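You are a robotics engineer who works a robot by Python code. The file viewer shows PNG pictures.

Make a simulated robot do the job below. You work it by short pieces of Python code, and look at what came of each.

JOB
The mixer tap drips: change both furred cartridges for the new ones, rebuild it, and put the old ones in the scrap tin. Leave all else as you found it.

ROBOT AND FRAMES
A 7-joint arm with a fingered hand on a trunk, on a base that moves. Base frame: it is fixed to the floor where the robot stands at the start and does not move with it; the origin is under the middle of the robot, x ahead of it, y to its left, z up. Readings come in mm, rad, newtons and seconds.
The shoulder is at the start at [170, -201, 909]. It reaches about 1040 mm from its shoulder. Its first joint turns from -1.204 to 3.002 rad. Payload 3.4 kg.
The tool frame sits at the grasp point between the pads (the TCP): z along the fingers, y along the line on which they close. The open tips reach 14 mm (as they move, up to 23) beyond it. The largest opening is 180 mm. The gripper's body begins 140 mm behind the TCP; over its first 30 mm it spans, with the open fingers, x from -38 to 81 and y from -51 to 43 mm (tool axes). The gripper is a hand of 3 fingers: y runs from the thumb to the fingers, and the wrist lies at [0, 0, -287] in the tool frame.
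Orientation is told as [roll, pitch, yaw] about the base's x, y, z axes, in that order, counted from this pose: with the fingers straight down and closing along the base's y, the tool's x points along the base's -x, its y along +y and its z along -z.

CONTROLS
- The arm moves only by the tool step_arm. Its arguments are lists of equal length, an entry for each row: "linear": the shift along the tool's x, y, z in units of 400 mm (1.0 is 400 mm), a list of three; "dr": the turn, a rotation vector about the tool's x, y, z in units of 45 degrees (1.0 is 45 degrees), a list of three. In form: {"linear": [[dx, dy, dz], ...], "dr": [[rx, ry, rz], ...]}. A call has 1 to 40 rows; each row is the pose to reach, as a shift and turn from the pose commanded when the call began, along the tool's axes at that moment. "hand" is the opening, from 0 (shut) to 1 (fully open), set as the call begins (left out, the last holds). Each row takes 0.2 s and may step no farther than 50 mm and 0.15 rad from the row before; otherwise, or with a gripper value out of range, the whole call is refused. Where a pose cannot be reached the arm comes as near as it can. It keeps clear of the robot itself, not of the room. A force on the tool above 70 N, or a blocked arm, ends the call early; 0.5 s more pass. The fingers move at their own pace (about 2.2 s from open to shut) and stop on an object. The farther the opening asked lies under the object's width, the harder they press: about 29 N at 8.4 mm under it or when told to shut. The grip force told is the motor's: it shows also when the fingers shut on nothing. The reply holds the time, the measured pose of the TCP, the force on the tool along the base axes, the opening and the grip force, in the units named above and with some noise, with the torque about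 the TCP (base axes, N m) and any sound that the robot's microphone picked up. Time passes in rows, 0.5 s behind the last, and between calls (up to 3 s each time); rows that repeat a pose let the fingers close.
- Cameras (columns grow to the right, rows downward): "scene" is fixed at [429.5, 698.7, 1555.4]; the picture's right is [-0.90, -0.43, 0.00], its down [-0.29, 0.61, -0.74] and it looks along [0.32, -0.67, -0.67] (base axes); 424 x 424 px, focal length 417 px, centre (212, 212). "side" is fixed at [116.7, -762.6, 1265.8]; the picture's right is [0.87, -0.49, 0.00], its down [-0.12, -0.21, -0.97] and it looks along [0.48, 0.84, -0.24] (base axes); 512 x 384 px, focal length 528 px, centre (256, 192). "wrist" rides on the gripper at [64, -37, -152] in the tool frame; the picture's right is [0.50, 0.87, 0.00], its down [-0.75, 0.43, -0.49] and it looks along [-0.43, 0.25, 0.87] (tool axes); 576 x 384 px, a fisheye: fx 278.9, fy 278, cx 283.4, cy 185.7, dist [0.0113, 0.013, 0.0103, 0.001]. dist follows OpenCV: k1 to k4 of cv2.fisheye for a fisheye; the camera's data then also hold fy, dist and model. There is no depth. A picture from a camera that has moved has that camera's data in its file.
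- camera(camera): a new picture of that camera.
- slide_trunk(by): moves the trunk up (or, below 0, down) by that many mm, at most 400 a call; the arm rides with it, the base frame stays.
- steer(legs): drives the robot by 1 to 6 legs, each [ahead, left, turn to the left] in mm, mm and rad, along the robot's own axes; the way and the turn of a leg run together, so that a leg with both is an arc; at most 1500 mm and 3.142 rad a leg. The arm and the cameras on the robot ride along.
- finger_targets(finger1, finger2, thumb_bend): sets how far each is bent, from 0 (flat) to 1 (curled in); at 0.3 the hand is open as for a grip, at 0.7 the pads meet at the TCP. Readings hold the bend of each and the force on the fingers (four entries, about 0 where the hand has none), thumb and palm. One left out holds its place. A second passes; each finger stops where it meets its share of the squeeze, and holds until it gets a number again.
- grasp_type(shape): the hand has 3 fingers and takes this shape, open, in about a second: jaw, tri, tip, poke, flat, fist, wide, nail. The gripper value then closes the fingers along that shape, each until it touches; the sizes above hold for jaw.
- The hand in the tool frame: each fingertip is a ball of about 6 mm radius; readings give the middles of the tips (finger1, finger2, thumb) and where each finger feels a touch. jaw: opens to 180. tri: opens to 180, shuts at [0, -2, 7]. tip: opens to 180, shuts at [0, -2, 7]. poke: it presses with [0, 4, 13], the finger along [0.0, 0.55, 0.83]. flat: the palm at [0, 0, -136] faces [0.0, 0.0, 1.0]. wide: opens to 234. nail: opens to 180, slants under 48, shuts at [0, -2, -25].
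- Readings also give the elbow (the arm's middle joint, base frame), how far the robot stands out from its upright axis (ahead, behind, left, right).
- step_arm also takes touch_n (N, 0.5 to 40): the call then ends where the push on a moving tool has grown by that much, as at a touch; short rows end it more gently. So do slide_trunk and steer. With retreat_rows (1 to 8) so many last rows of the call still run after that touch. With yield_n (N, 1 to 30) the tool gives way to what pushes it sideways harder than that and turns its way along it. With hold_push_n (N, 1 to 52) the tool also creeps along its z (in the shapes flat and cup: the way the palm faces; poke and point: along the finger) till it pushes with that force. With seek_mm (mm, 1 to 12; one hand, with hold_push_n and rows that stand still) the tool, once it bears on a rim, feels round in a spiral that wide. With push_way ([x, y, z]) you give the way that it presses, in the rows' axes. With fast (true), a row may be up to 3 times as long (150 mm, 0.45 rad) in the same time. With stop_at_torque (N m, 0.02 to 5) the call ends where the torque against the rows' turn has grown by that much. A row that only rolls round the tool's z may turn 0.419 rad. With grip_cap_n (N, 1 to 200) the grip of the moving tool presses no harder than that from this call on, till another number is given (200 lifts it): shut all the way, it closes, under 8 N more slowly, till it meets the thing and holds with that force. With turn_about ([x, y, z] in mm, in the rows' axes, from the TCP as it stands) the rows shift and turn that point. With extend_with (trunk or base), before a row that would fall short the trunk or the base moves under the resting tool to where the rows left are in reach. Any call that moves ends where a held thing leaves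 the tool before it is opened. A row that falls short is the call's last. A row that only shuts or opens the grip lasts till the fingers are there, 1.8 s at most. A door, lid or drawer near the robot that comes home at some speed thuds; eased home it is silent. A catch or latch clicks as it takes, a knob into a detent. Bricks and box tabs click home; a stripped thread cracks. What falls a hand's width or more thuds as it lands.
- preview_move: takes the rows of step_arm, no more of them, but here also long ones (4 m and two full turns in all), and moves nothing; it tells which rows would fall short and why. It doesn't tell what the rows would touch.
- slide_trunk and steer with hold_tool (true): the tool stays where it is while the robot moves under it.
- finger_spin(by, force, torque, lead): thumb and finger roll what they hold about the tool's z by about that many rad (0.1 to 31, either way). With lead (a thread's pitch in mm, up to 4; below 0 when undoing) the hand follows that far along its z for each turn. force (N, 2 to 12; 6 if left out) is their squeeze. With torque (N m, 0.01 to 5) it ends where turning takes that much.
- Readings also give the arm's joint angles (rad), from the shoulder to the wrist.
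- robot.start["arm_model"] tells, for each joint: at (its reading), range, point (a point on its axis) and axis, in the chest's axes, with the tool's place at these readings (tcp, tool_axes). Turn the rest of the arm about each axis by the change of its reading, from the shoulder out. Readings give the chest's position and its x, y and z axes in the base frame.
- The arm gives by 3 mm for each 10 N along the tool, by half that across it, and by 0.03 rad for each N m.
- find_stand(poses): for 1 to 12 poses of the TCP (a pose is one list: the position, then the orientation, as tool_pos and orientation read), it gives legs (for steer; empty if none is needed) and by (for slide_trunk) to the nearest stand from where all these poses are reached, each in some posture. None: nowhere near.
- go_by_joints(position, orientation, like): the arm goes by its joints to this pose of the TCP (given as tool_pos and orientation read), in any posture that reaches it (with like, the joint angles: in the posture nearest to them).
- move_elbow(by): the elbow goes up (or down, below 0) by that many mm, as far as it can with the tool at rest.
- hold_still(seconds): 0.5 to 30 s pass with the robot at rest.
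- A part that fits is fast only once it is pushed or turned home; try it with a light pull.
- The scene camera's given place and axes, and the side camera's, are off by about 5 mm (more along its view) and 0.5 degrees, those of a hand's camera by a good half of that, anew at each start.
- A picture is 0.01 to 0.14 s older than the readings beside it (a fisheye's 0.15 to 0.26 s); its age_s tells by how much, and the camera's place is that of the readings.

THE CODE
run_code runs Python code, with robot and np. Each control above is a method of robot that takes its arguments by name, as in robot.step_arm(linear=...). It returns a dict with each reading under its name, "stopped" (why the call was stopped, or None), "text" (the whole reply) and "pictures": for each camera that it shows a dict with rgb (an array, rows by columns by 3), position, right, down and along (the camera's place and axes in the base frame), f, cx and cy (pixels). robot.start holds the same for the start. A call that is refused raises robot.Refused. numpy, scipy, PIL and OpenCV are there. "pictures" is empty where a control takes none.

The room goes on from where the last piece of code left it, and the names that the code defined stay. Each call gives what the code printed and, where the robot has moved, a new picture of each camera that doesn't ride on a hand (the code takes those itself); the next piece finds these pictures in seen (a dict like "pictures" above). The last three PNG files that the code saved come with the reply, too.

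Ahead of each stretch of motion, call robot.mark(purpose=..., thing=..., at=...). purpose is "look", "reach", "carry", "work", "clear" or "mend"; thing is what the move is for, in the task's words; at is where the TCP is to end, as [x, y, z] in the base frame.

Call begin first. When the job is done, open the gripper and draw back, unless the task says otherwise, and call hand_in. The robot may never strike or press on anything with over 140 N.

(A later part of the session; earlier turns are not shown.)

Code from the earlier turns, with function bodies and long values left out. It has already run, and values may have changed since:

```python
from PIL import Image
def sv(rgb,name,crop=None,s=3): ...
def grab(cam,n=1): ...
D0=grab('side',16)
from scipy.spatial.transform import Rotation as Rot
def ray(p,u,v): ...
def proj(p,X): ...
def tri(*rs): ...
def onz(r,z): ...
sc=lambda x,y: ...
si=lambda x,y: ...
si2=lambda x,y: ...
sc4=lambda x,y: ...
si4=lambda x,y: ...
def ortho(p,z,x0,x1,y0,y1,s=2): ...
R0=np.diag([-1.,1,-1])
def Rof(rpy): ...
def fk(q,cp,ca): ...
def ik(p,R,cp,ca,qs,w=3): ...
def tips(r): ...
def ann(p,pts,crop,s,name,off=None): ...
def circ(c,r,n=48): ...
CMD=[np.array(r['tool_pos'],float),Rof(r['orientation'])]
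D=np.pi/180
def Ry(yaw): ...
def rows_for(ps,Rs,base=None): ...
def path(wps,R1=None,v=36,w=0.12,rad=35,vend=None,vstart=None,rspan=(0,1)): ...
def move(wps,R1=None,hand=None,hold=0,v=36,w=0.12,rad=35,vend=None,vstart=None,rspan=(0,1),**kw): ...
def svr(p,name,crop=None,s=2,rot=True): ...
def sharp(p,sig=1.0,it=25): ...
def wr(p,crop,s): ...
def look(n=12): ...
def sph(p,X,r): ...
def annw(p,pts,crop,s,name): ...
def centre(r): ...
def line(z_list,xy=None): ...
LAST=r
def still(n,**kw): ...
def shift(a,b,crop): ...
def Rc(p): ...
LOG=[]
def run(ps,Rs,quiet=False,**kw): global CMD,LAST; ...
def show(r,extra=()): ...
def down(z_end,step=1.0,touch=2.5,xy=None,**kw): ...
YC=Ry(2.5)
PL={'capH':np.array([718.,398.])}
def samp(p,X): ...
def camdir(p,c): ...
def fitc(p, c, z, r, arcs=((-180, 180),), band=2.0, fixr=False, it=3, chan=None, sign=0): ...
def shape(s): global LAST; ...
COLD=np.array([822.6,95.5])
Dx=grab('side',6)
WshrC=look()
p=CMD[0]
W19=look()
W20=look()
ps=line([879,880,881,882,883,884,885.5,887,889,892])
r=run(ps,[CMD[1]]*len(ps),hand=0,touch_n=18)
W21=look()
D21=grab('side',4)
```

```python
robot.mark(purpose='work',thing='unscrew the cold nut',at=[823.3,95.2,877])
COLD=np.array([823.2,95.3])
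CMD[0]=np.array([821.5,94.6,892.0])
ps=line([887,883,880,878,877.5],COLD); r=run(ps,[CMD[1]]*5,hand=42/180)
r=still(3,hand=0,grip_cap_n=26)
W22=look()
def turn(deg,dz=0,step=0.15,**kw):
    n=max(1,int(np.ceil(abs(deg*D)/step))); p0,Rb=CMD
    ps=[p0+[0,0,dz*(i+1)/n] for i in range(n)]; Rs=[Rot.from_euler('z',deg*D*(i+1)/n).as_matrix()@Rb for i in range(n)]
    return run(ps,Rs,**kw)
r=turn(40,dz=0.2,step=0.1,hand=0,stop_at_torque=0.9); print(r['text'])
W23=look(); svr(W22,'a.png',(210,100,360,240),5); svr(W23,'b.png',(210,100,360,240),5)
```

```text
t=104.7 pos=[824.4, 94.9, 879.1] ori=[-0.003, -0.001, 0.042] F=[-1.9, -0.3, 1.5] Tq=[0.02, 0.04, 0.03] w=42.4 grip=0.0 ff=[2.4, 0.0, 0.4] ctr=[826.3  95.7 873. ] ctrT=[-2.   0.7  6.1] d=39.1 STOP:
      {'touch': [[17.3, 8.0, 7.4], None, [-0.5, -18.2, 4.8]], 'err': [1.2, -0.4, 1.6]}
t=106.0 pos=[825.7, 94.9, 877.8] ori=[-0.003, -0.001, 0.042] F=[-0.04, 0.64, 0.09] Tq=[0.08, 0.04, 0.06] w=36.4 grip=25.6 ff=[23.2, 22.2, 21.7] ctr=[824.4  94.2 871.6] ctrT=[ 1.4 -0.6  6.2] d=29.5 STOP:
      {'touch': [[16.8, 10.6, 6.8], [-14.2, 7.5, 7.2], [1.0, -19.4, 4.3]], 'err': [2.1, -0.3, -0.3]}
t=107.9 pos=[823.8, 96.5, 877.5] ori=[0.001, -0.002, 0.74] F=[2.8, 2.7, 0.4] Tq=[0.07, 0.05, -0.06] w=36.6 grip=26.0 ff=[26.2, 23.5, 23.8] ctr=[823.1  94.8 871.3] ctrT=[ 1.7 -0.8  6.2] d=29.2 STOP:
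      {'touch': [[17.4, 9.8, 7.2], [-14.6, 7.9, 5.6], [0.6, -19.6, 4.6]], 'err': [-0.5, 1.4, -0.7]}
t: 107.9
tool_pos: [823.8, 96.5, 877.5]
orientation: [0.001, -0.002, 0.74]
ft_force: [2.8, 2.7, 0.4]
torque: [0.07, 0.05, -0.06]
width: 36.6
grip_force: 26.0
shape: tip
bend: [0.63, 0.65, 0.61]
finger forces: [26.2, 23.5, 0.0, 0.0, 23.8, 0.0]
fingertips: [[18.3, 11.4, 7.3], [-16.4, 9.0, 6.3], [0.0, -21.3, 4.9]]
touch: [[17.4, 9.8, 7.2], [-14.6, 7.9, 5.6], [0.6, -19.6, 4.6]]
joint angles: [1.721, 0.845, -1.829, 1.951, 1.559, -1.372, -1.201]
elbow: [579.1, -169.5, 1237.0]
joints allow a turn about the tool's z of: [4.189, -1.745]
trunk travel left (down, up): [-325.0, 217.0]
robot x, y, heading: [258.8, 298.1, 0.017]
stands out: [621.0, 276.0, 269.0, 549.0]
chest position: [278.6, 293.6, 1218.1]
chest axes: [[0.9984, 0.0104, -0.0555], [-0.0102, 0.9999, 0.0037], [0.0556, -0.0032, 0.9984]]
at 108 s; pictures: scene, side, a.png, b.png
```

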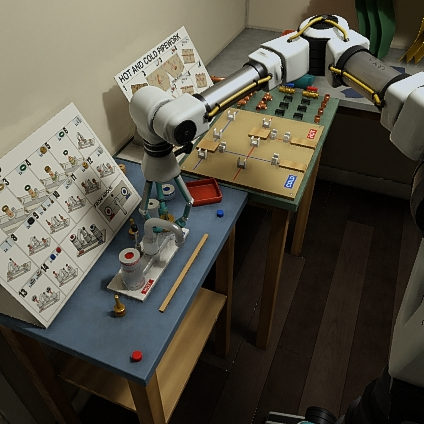

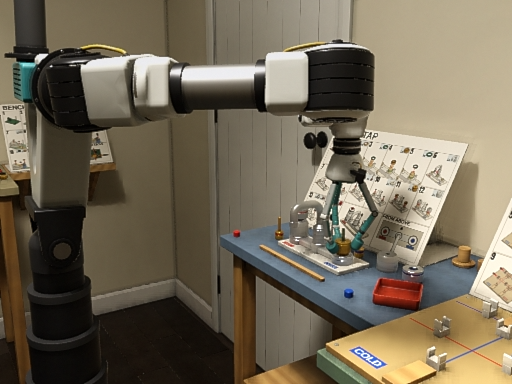

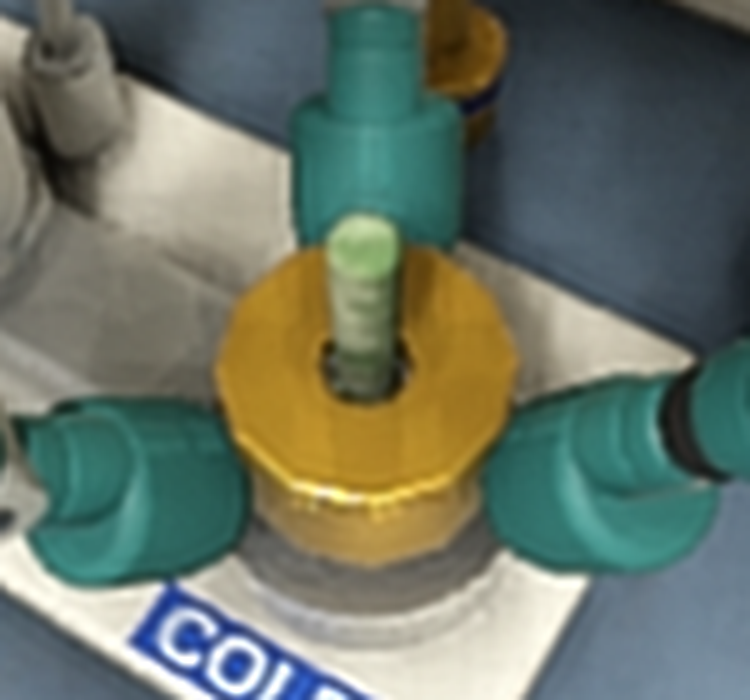

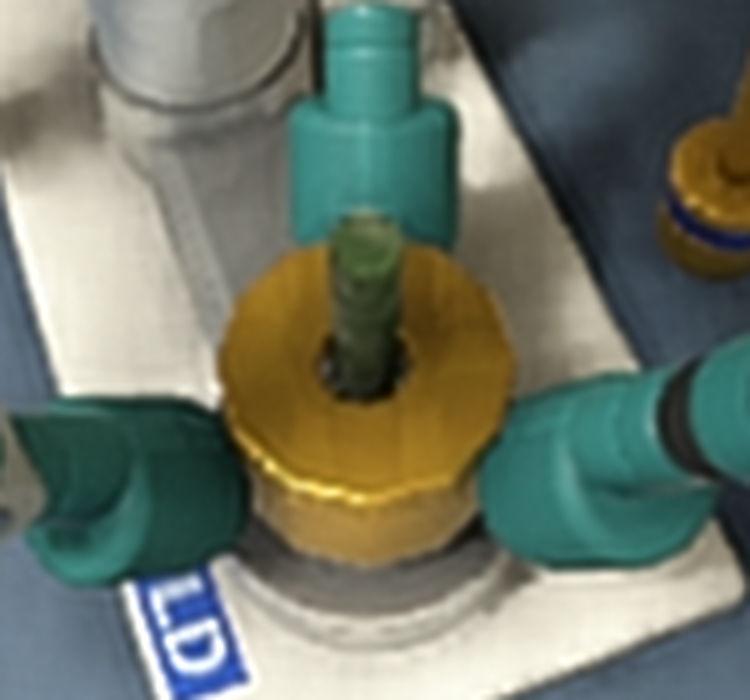

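```python
def spin(**kw):
    global LAST,CMD
    r=robot.finger_spin(**kw); LAST=r; LOG.append(r); print(r['text']); return r
r=spin(by=-6.3,force=8,lead=-2.0)
W24=look(); svr(W24,'a.png',(190,70,380,260),4)
D24=grab('side',4); ann(D24,[],(305,185,385,275),10,'c.png')
```

```text
t: 141.8
tool_pos: [821.4, 95.5, 880.8]
orientation: [0.001, -0.006, 0.759]
ft_force: [0.2, -0.1, 0.2]
mean force: [0.11, -0.19, 0.33]
torque: [-0.02, 0.03, -0.03]
width: 48.8
grip_force: 0.1
shape: tip
bend: [0.59, 0.59, 0.59]
finger forces: [0.0, 0.0, 0.0, 0.0, 0.0, 0.0]
fingertips: [[26.0, 15.1, 7.2], [-26.4, 15.0, 6.8], [-0.1, -29.2, 7.1]]
joint angles: [1.395, 0.859, -1.412, 1.958, 1.421, -1.609, -1.234]
elbow: [568.3, -169.8, 1161.5]
trunk travel left (down, up): [-325.0, 217.0]
robot x, y, heading: [258.8, 298.1, 0.017]
stands out: [621.0, 276.0, 269.0, 551.0]
chest position: [277.2, 291.1, 1219.7]
chest axes: [[0.9984, 0.0104, -0.0551], [-0.0102, 0.9999, 0.0044], [0.0551, -0.0038, 0.9985]]
fingers rolled: -6.301
strokes: 3
at 142 s; pictures: scene, side, a.png, c.png
```

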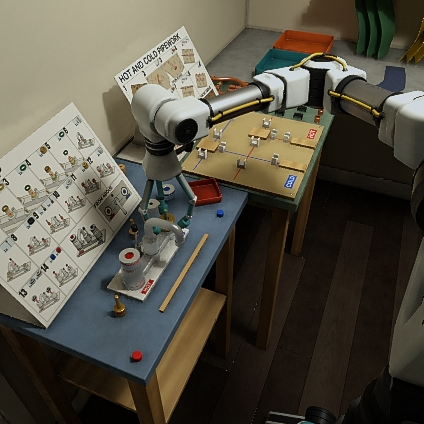

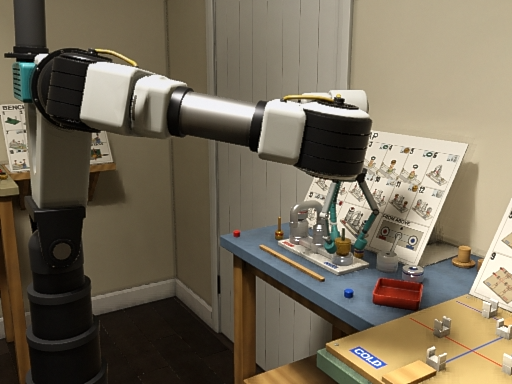

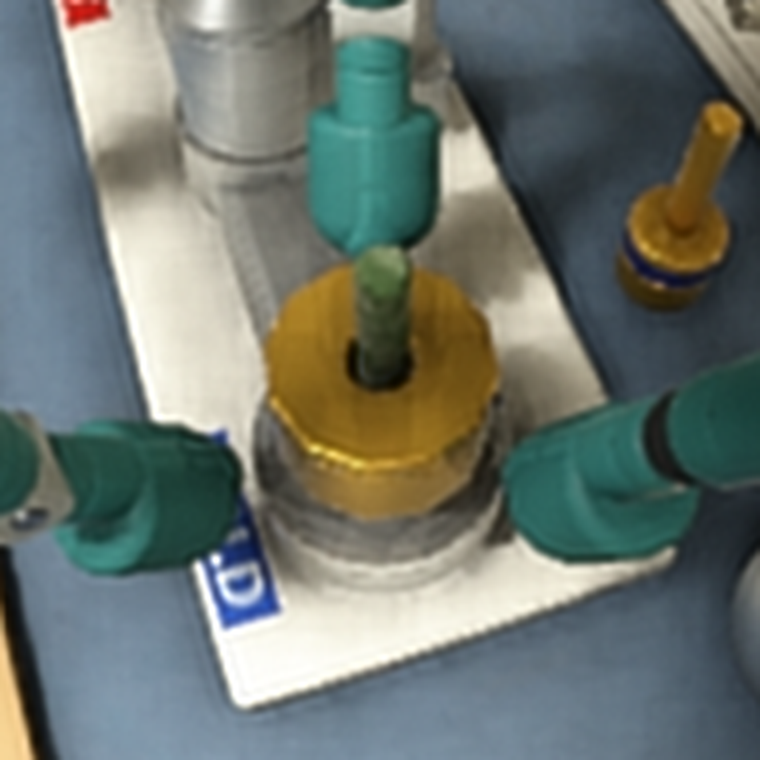

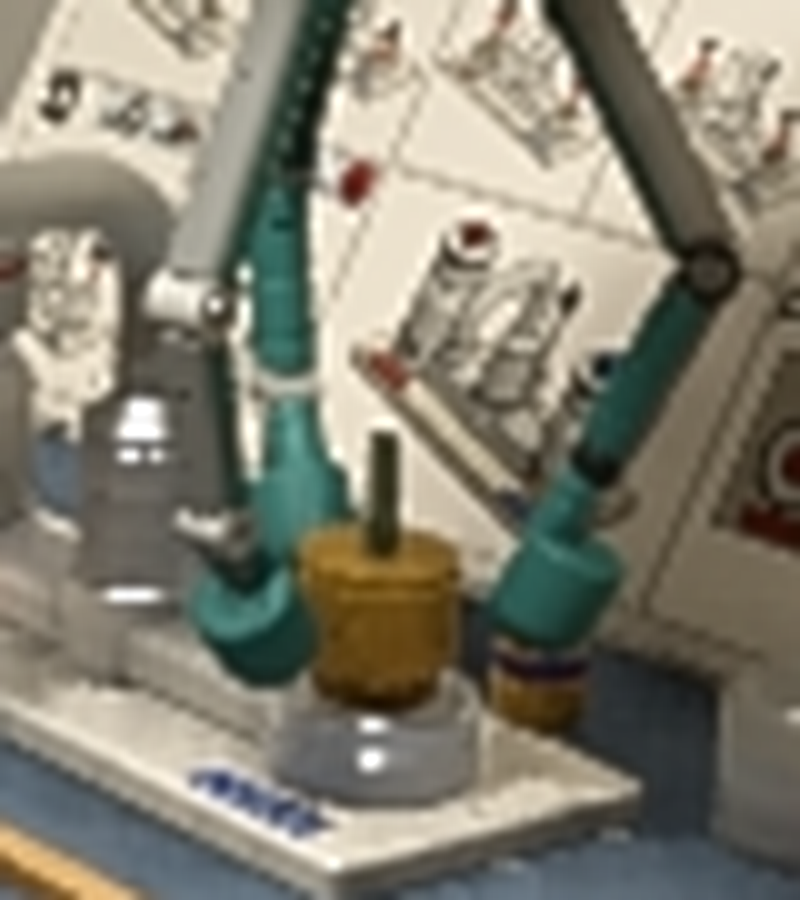

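```python
a=ann(Dx,[],(325,220,360,270),16,None); b=ann(D24,[],(325,220,360,270),16,None)
Image.fromarray(np.hstack([a,b])).save('a.png')
a=ann(D0,[],(280,190,335,260),10,None); b=ann(D24,[],(280,190,335,260),10,None)
Image.fromarray(np.hstack([a,b])).save('b.png')
CC=np.array([819.6,95.8])
for n,p in [('W20',W20),('W22',W22),('W23',W23),('W24',W24)]:
    print(n,'stem',fitc(p,CC,910,3.3,((-90,90),),band=2),'rim',fitc(p,CC,885,16.7,((-100,-25),(25,100)),band=2.5))
```

```text
W20 stem (array([820.56,  95.84]), 3.57, 0.01, 45) rim (array([819.51,  95.19]), 17.06, 0.17, 36)
W22 stem (array([820.37,  95.17]), 3.52, 0.09, 45) rim (array([819.48,  94.36]), 17.1, 0.13, 38)
W23 stem (array([819.68,  94.78]), 3.86, 0.12, 41) rim (array([819.12,  93.92]), 17.15, 0.2, 38)
W24 stem (array([820.24,  95.73]), 3.25, 0.06, 45) rim (array([820.09,  94.93]), 17.11, 0.15, 36)
at 142 s; pictures: a.png, b.png
```

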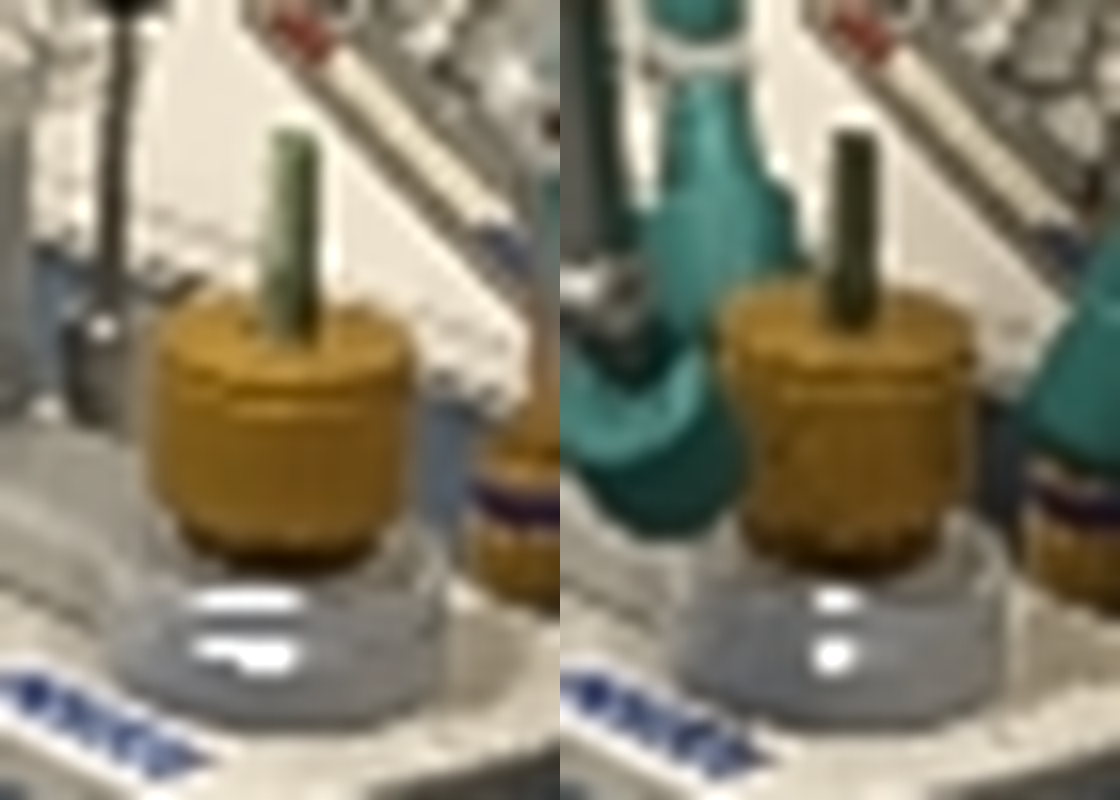

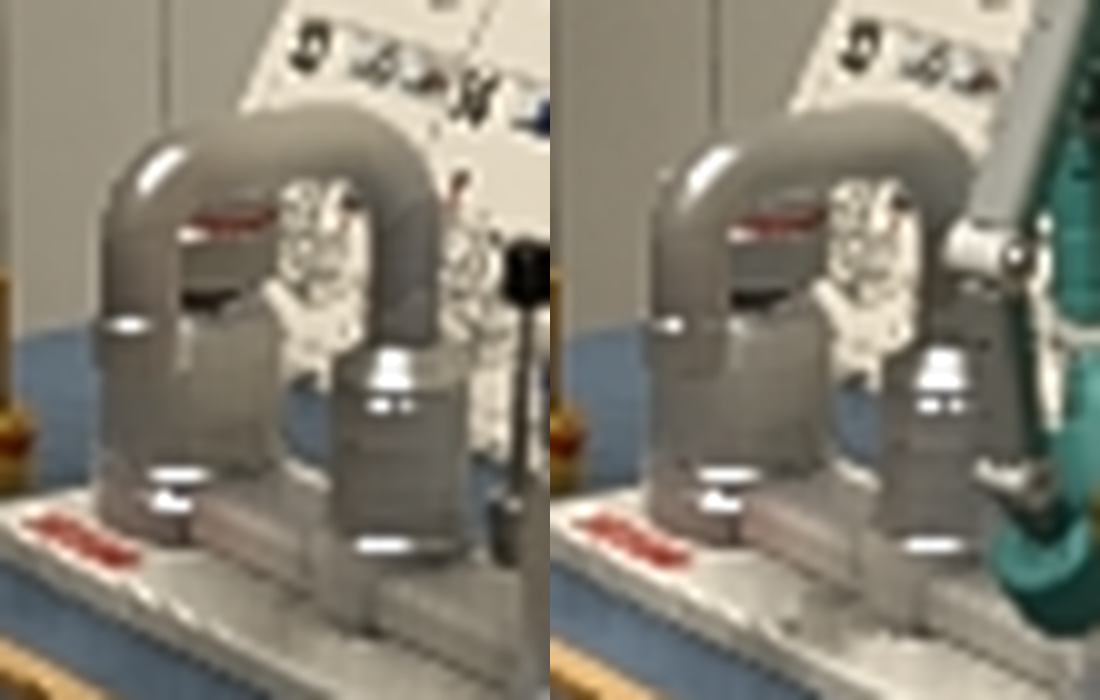

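```python
def yaw_now(): 
    R=CMD[1]@R0.T; return np.arctan2(R[1,0],R[0,0])/D
def roll(deg,to=None,dz=0,step=0.36,upright=True,**kw):
    # roll about the vertical with an eased start and end; optionally drift to a position
    p0,Rb=CMD; a=abs(deg*D); n=max(2,int(np.ceil(a/step))+2)
    wgt=np.minimum(1,np.minimum(np.arange(n)+0.6,np.arange(n)[::-1]+0.6)/1.6); f=np.cumsum(wgt)/wgt.sum()
    p1=(np.array(to,float) if to is not None else p0)+[0,0,dz]
    ps=[p0+(p1-p0)*x for x in f]; Rs=[Rot.from_euler('z',deg*D*x).as_matrix()@Rb for x in f]
    return run(ps,Rs,**kw)
CMD=[np.array([821.6,95.5,880.6]),Ry(43.4)]
COLD=np.array([823.4,94.8])
robot.mark(purpose='work',thing='unscrew the cold nut',at=[*COLD,881])
r=roll(-225,to=[*COLD,879],hand=44/180); print(r['joint angles'],r['elbow'])
r=still(3,hand=0,grip_cap_n=14)
Wa=look(); svr(Wa,'a.png',(190,70,380,260),4)
```

```text
t=145.0 pos=[823.9, 96.0, 880.3] ori=[-0.003, 0.006, 3.117] F=[0.4, 0.2, -0.9] Tq=[0.03, 0.05, -0.02] w=43.6 grip=0.0 ff=[0.0, 0.0, 0.0] ctr=[823.7  95.7 873.6] ctrT=[-0.2  0.3  6.7] d=44.7 STOP:
      {'err': [0.5, 1.2, 1.3]}
[1.25, 0.826, -1.229, 1.95, 1.351, -1.716, 2.67] [567.9, -163.0, 1122.7]
t=146.5 pos=[824.2, 96.3, 879.9] ori=[-0.003, 0.004, 3.117] F=[0.08, 0.5, -0.04] Tq=[-0.01, 0.01, -0.03] w=32.4 grip=9.0 ff=[8.3, 9.0, 9.5] ctr=[823.3  95.1 872.9] ctrT=[-0.9  1.2  7. ] d=31.5 STOP:
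      {'touch': [[16.0, 9.4, 7.0], [-16.7, 9.9, 6.6], [-0.7, -17.1, 7.2]], 'err': [0.6, 1.1, 0.4]}
at 147 s; pictures: scene, side, a.png
```

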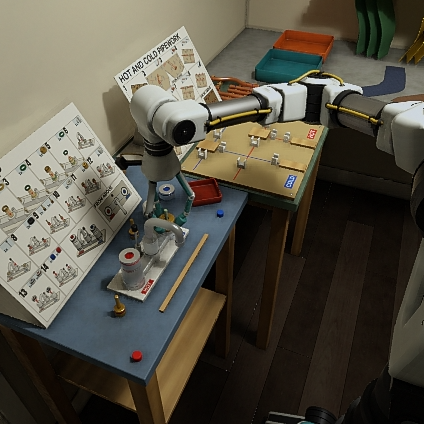

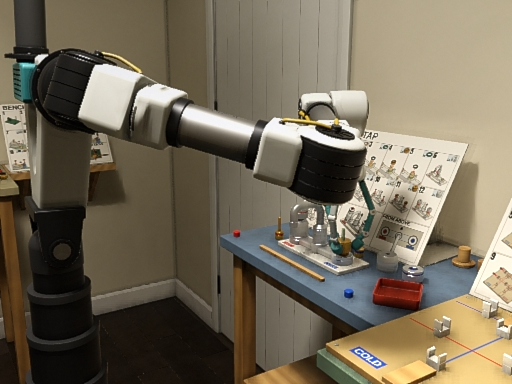

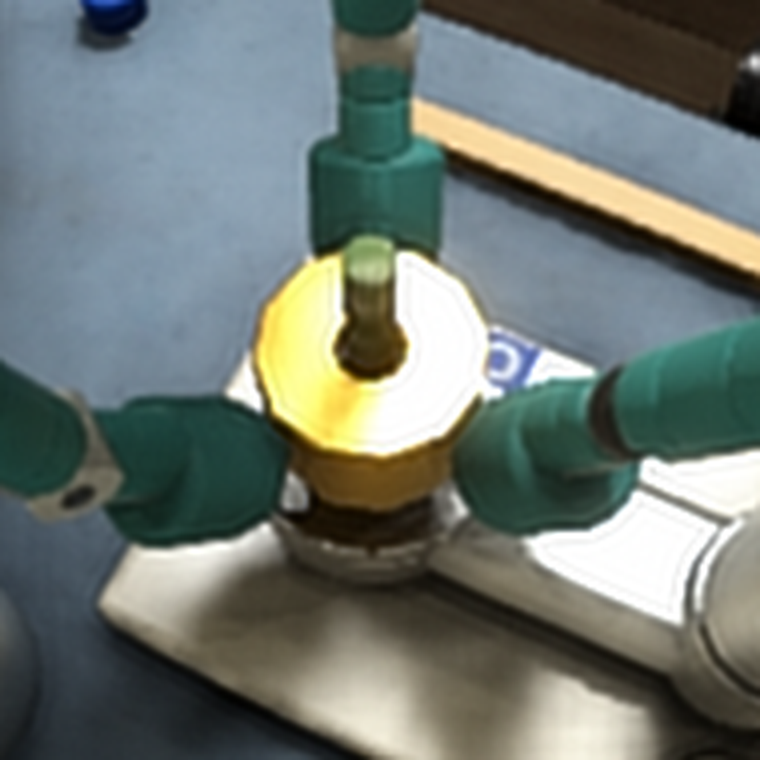

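```python
print('stem',fitc(Wa,[824,95],910,3.3,((-90,90),),band=2),'rim',fitc(Wa,[824,95],887,17,((-100,-25),(25,100)),band=3))
r=roll(304,dz=2.5,step=0.3,hand=0,stop_at_torque=0.6); print(r['joint angles'],r['elbow'])
r=run(line([CMD[0][2]+d for d in (1,2,3,4,4)]),[CMD[1]]*5,touch_n=5)
Wb=look(); svr(Wb,'a.png',(190,70,380,260),4)
Dy=grab('side',4); a=ann(Dx,[],(325,220,360,270),16,None); b=ann(Dy,[],(325,220,360,270),16,None)
Image.fromarray(np.hstack([a,b])).save('b.png')
```

```text
stem (array([823.81,  94.74]), 3.53, 0.1, 43) rim (array([824.6 ,  95.42]), 16.63, 0.13, 38)
t=151.0 pos=[825.4, 95.1, 881.3] ori=[-0.004, -0.004, 2.141] F=[2.1, -0.1, -2.0] Tq=[-0.04, -0.03, -0.09] w=32.3 grip=14.5 ff=[12.2, 13.0, 13.8] ctr=[824.3  95.1 874.2] ctrT=[-0.5  0.9  7.1] d=31.1 STOP:
      {'touch': [[15.6, 7.2, 7.3], [-15.7, 9.9, 7.0], [0.4, -17.3, 7.2]], 'err': [1.6, -0.5, -0.8]}
[1.417, 0.857, -1.443, 1.951, 1.429, -1.592, -2.62] [570.7, -170.3, 1165.6]
t=152.4 pos=[825.4, 94.9, 881.4] ori=[-0.004, -0.002, 2.141] F=[1.5, 2.1, -3.1] Tq=[0.01, 0.0, -0.01] w=32.0 grip=13.9 ff=[12.0, 12.9, 13.6] ctr=[824.1  94.9 874.7] ctrT=[-0.7  1.1  6.7] d=31.3 STOP:stopped in row 4: the force on the tool changed by as much as was asked; the commanded pose now lies on the ro
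      {'touch': [[16.0, 7.7, 6.9], [-16.0, 9.6, 7.3], [0.1, -17.1, 7.2]], 'err': [1.6, -0.7, -4.7]}
at 152 s; pictures: scene, side, a.png, b.png
```

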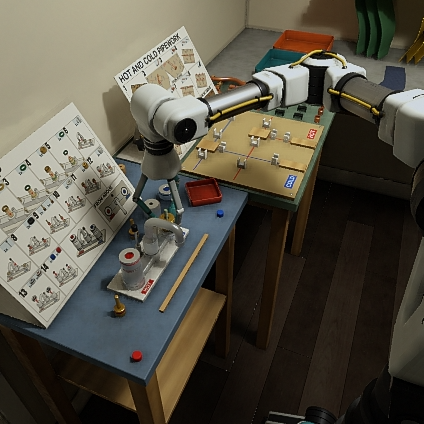

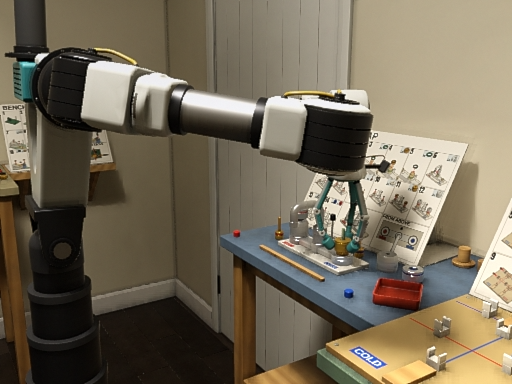

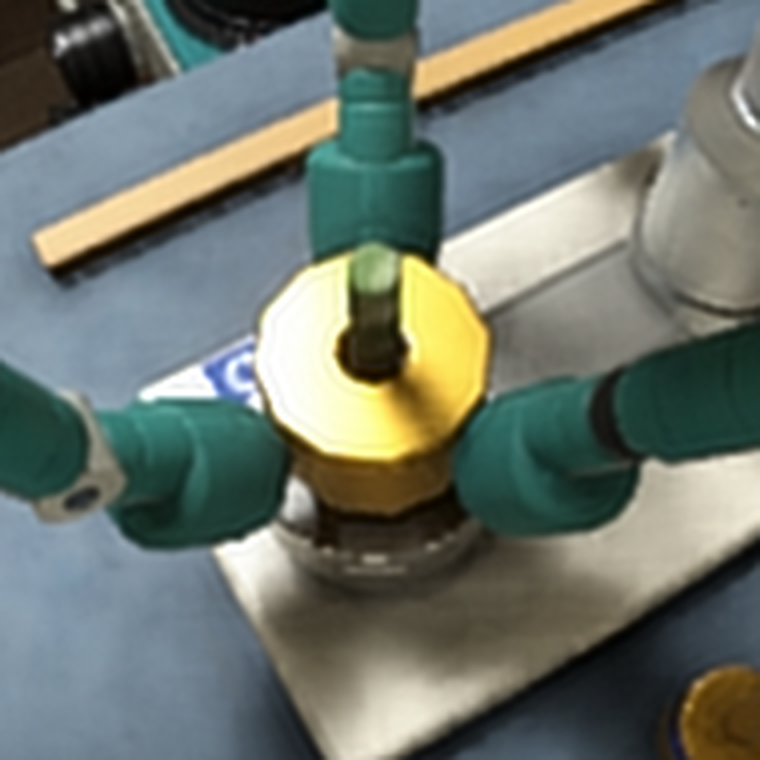

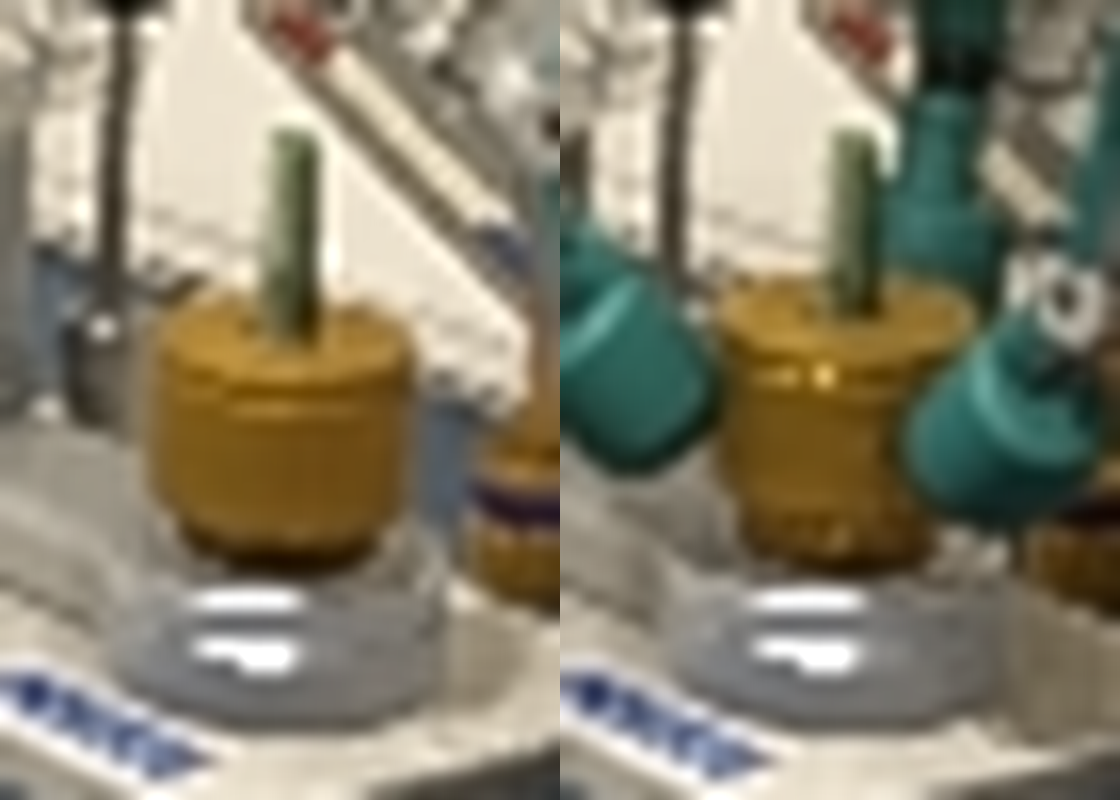

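```python
def stroke_off(z,xy,back=-304,fwd=304,grip=14):
    r=roll(back,to=[*xy,z],hand=44/180,quiet=True)
    r=still(3,hand=0,grip_cap_n=grip)
    r=roll(fwd,dz=2.0*fwd/360+0.8,step=0.3,hand=0,stop_at_torque=0.6)
    r=run(line([CMD[0][2]+d for d in (1,2,3,4.5,6)]),[CMD[1]]*5,touch_n=5)
    return r
r=still(1,hand=44/180,quiet=True)
r=stroke_off(881,[823.6,95.0])
Wb=look(); svr(Wb,'a.png',(190,70,380,260),4)
Dy=grab('side',4); a=ann(Dx,[],(325,220,360,270),16,None); b=ann(Dy,[],(325,220,360,270),16,None)
Image.fromarray(np.hstack([a,b])).save('b.png')
```

```text
t=159.3 pos=[824.2, 94.2, 880.8] ori=[-0.004, 0.002, 3.117] F=[-0.05, 0.46, 0.15] Tq=[0.0, -0.01, -0.03] w=33.2 grip=9.7 ff=[9.2, 8.9, 9.9] ctr=[824.   94.7 874. ] ctrT=[-0.2 -0.5  6.8] d=32.0 STOP:
      {'touch': [[15.1, 8.9, 6.0], [-15.8, 9.1, 8.0], [0.0, -18.2, 7.0]], 'err': [0.4, -0.4, -0.2]}
t=163.8 pos=[824.7, 94.0, 881.7] ori=[-0.002, -0.005, 2.143] F=[-3.1, 1.2, -2.1] Tq=[-0.02, 0.04, -0.06] w=32.6 grip=13.8 ff=[12.2, 13.9, 12.6] ctr=[824.1  94.  874.7] ctrT=[-0.2  0.5  7. ] d=31.0 STOP:
      {'touch': [[14.8, 9.9, 6.7], [-16.2, 8.8, 6.5], [-0.5, -18.0, 7.1]], 'err': [0.8, -0.5, -1.7]}
t=165.1 pos=[824.5, 94.1, 881.6] ori=[-0.004, -0.004, 2.14] F=[-2.1, 0.1, -4.1] Tq=[0.0, 0.07, -0.06] w=32.6 grip=13.8 ff=[12.6, 13.4, 12.2] ctr=[824.6  95.2 874.6] ctrT=[-0.9 -0.6  7. ] d=31.0 STOP:stopped in row 4: the force on the tool changed by as much as was asked; the commanded pose now lies on the ro
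      {'touch': [[15.3, 8.8, 6.7], [-16.5, 9.3, 6.7], [-0.3, -18.0, 6.6]], 'err': [0.6, -0.4, -7.8]}
at 165 s; pictures: scene, side, a.png, b.png
```

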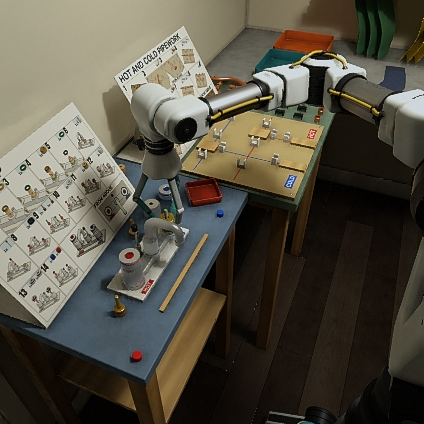

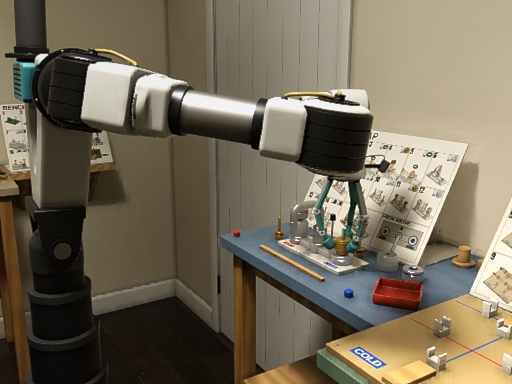

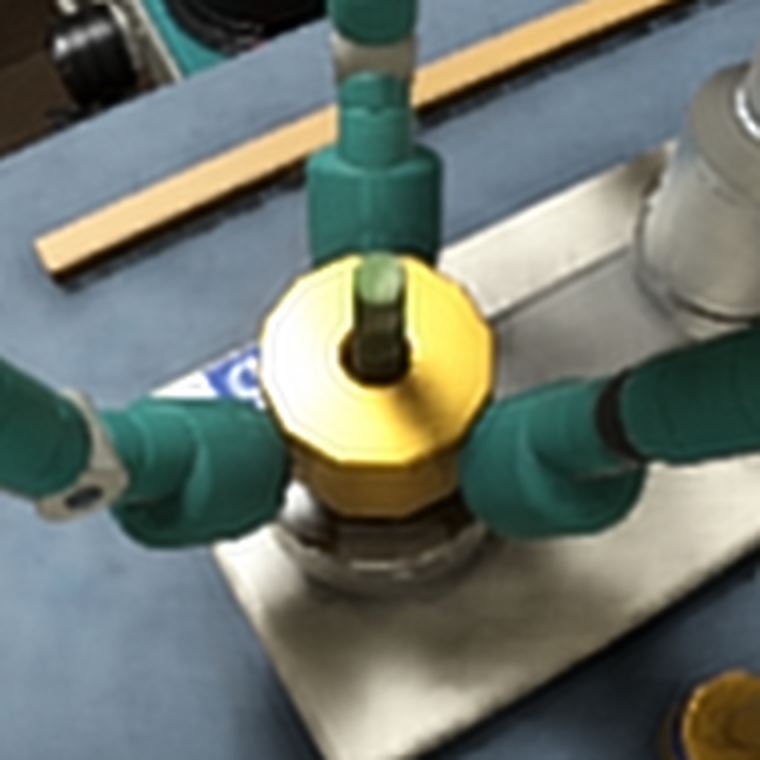

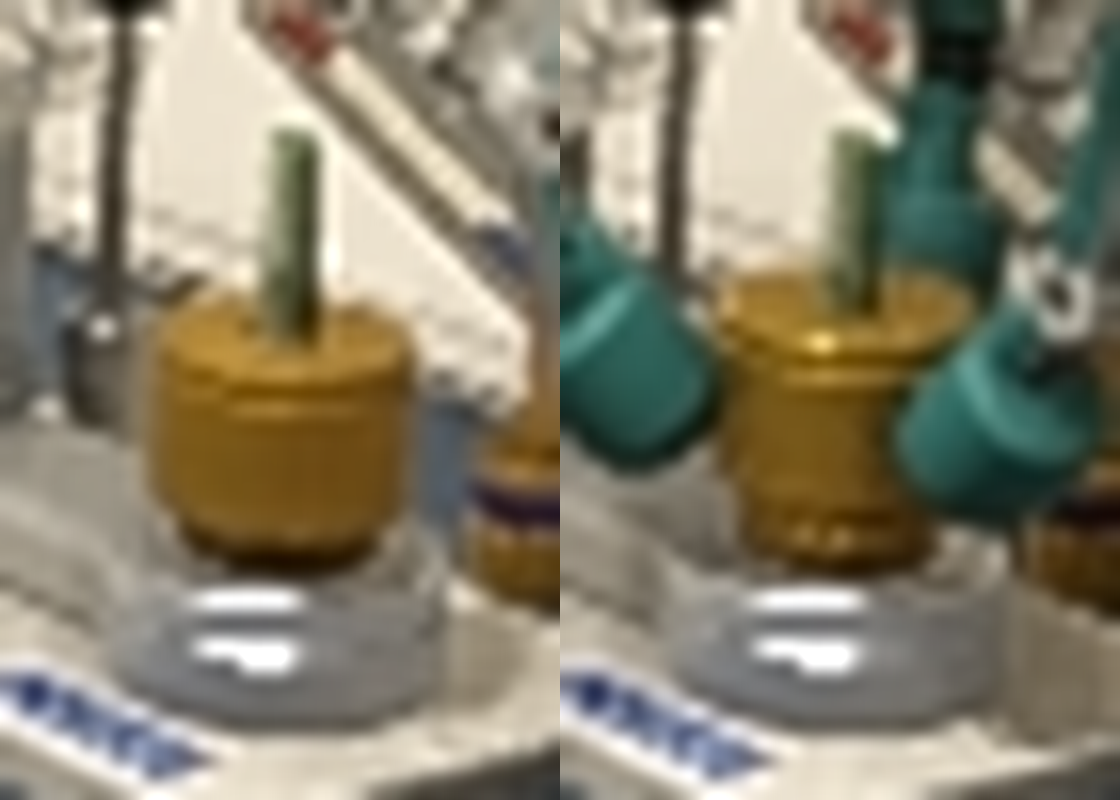

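```python
Wb1=Wb
r=still(1,hand=44/180,quiet=True)
r=stroke_off(882,[823.4,95.0])
Wb=look(); svr(Wb,'a.png',(190,70,380,260),4)
Dy=grab('side',4); a=ann(Dx,[],(325,220,360,270),16,None); b=ann(Dy,[],(325,220,360,270),16,None)
Image.fromarray(np.hstack([a,b])).save('b.png')
```

```text
t=172.5 pos=[823.0, 95.6, 882.3] ori=[-0.005, 0.004, 3.118] F=[-0.07, 0.27, 0.06] Tq=[0.01, 0.04, 0.02] w=31.8 grip=9.8 ff=[8.5, 8.8, 9.2] ctr=[823.1  95.7 875.3] ctrT=[ 0.1 -0.1  7. ] d=32.1 STOP:
      {'touch': [[16.0, 8.5, 6.1], [-16.2, 8.9, 7.1], [-0.3, -17.8, 7.1]], 'err': [-0.3, 0.4, 0.2]}
t=177.0 pos=[823.8, 95.7, 884.5] ori=[-0.006, -0.003, 2.136] F=[-0.1, -0.2, -1.4] Tq=[0.02, -0.02, -0.02] w=33.7 grip=9.0 ff=[9.8, 10.3, 9.9] ctr=[823.6  95.5 877.7] ctrT=[0.  0.3 6.8] d=31.5 STOP:
      {'touch': [[14.9, 9.7, 6.4], [-16.6, 9.4, 7.1], [0.1, -18.1, 5.9]], 'err': [0.6, 0.4, -0.2]}
t=178.6 pos=[822.6, 95.4, 889.6] ori=[-0.006, -0.003, 2.134] F=[0.2, 0.8, -1.1] Tq=[-0.01, -0.02, 0.02] w=33.3 grip=13.6 ff=[11.4, 11.6, 11.2] ctr=[822.3  96.1 883.2] ctrT=[-0.7 -0.1  6.4] d=30.7 STOP:
      {'touch': [[14.6, 8.6, 6.4], [-15.9, 9.2, 7.8], [0.2, -18.0, 6.4]], 'err': [-0.8, -0.1, -1.0]}
at 179 s; pictures: scene, side, a.png, b.png
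```

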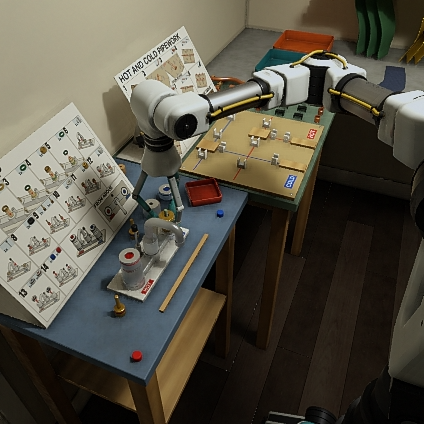

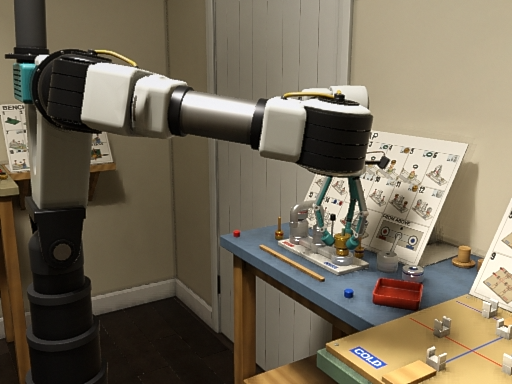

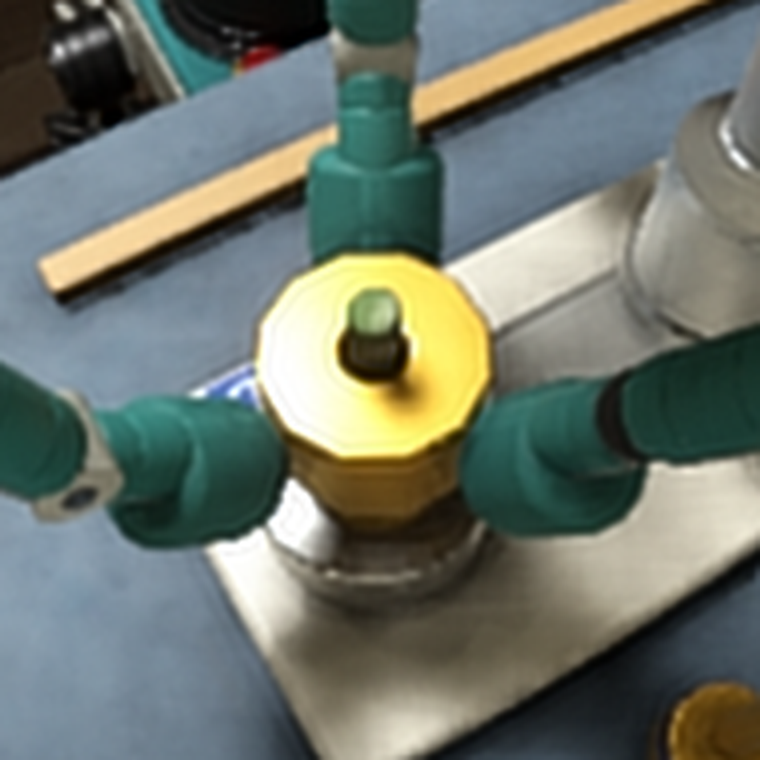

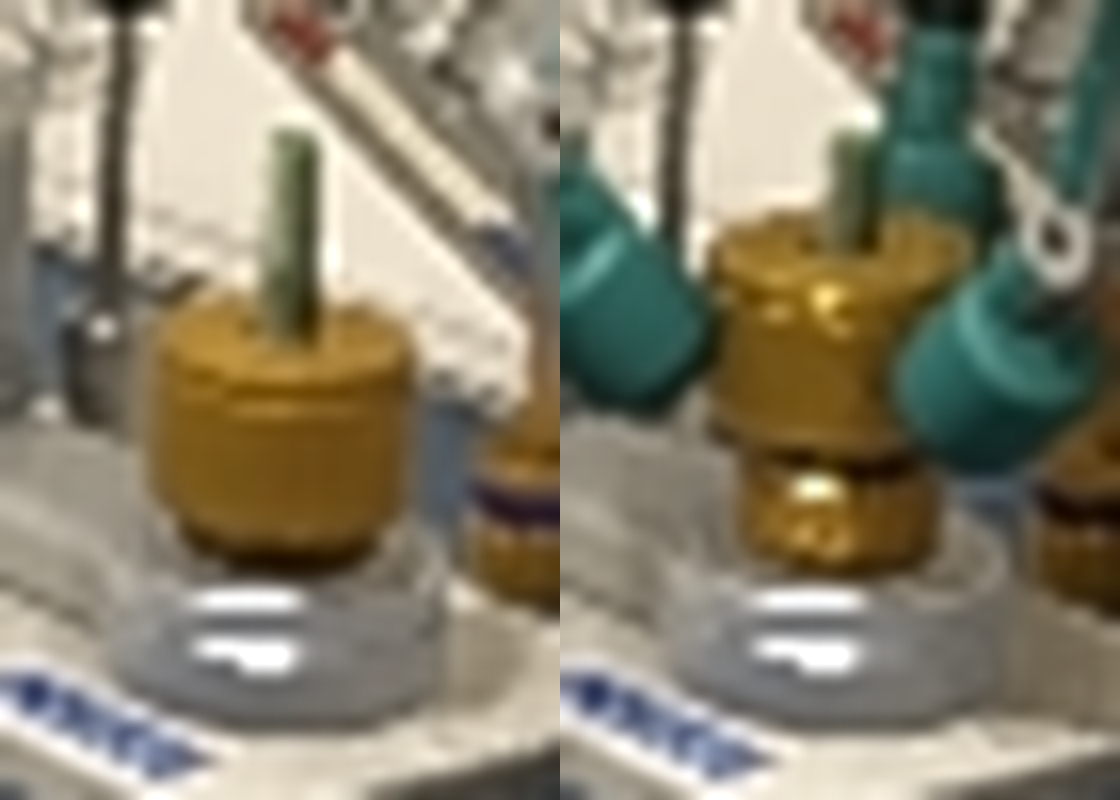

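```python
robot.mark(purpose='carry',thing='cold retaining nut',at=[824,14,840])
r=move([[823.2,95.2,938]],v=14,vstart=6,vend=10)
r=move([[823.2,95.2,958],[824,14,950],[824,14,847]],Ry(28),v=30,w=0.14,rad=30,vend=5,vstart=10,rspan=(0.0,0.85))
r=down(832,touch=2.0); print(r['elbow'])
PL['nutC_cmd']=CMD[0].copy()
Wx=look(); svr(Wx,'a.png',(170,60,400,280),4)
Dz=grab('side',6); ann(Dz,[],(315,205,375,275),12,'c.png')
```

```text
t=179.9 pos=[824.6, 93.9, 936.5] ori=[-0.006, -0.003, 2.134] F=[0.3, 0.1, -1.1] Tq=[0.02, 0.01, 0.03] w=33.0 grip=14.6 ff=[12.7, 13.2, 12.7] ctr=[824.2  94.  930. ] ctrT=[-0.3  0.3  6.5] d=30.9 STOP:
      {'touch': [[15.2, 8.3, 7.2], [-16.2, 9.4, 7.0], [0.1, -18.3, 5.9]], 'err': [1.4, -1.3, -1.5]}
t=183.3 pos=[825.6, 14.6, 846.7] ori=[0.005, -0.005, 0.494] F=[0.0, -0.4, -0.2] Tq=[0.01, 0.01, -0.02] w=33.0 grip=13.6 ff=[12.8, 12.7, 12.9] ctr=[826.1  15.1 840.2] ctrT=[-0.6  0.2  6.5] d=30.6 STOP:
      {'touch': [[15.7, 8.5, 6.7], [-15.9, 9.4, 6.3], [0.3, -16.9, 6.0]], 'err': [1.6, 0.6, -0.3]}
t=186.1 pos=[825.0, 14.3, 838.6] ori=[0.005, -0.005, 0.494] F=[-0.3, 0.9, 0.2] Tq=[-0.03, -0.02, -0.01] w=33.2 grip=14.4 ff=[12.8, 13.1, 13.3] ctr=[824.7  14.8 832.3] ctrT=[0.1 0.6 6.3] d=31.4 STOP:stopped in row 12: the force on the tool changed by as much as was asked; the commanded pose now lies on the r
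      {'touch': [[16.2, 9.5, 6.3], [-16.0, 9.1, 7.0], [0.0, -17.7, 5.3]], 'err': [0.4, 0.1, 6.6]}
[527.3, -204.1, 1152.6]
at 186 s; pictures: scene, side, a.png, c.png
```

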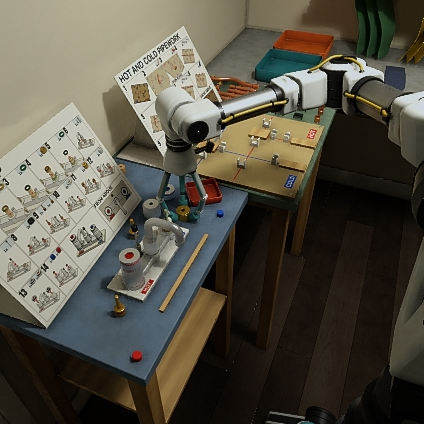

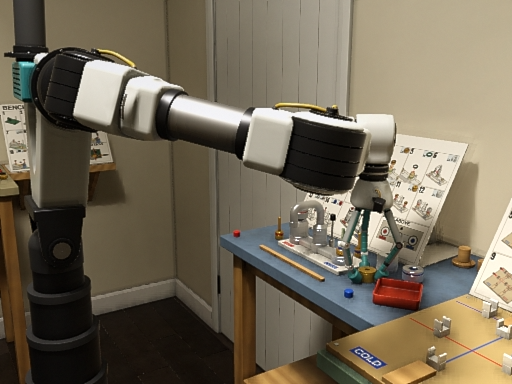

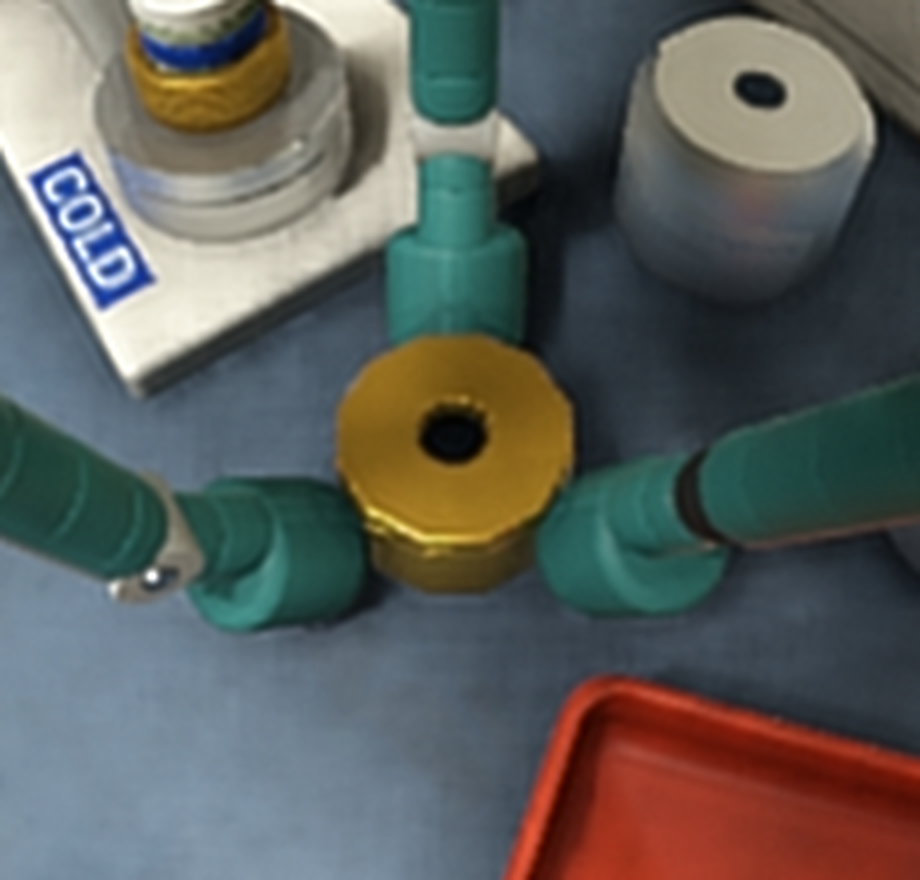

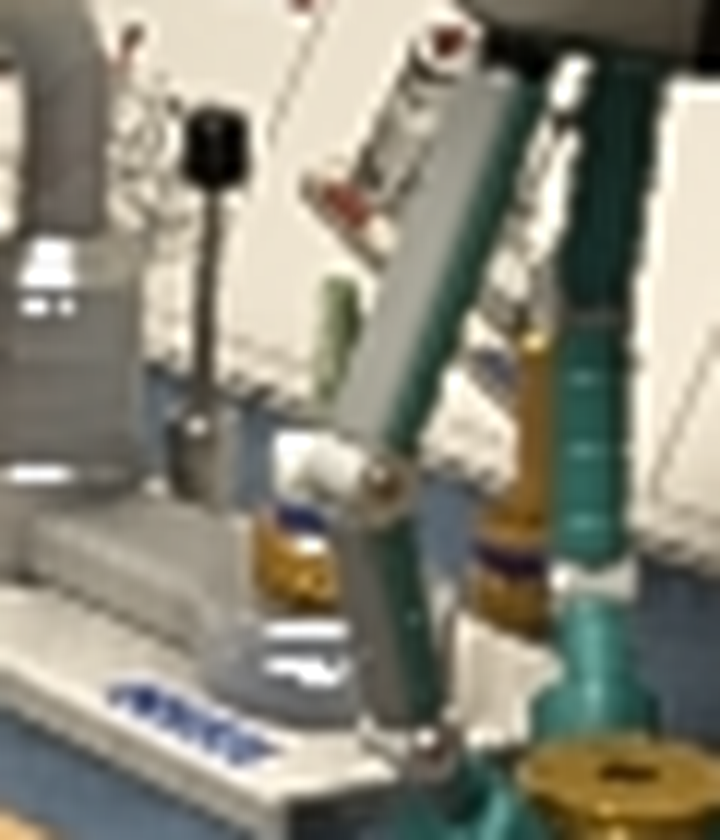

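```python
robot.mark(purpose='clear',thing='cold retaining nut',at=[824,14,839])
r=still(2,hand=44/180)
WnutC=look(16); svr(WnutC,'a.png',(290,215,410,355),8); svr(WnutC,'b.png',s=2)
```

```text
t=187.6 pos=[824.7, 14.0, 838.2] ori=[0.005, -0.005, 0.494] F=[0.06, -0.08, -0.2] Tq=[-0.04, 0.02, 0.02] w=42.4 grip=0.1 ff=[0.0, 0.0, 0.0] ctr=[825.5  13.6 831. ] ctrT=[-0.5 -0.8  7.2] d=44.1 STOP:
      {'err': [0.1, -0.2, -0.3]}
at 188 s; pictures: scene, side, a.png, b.png
```

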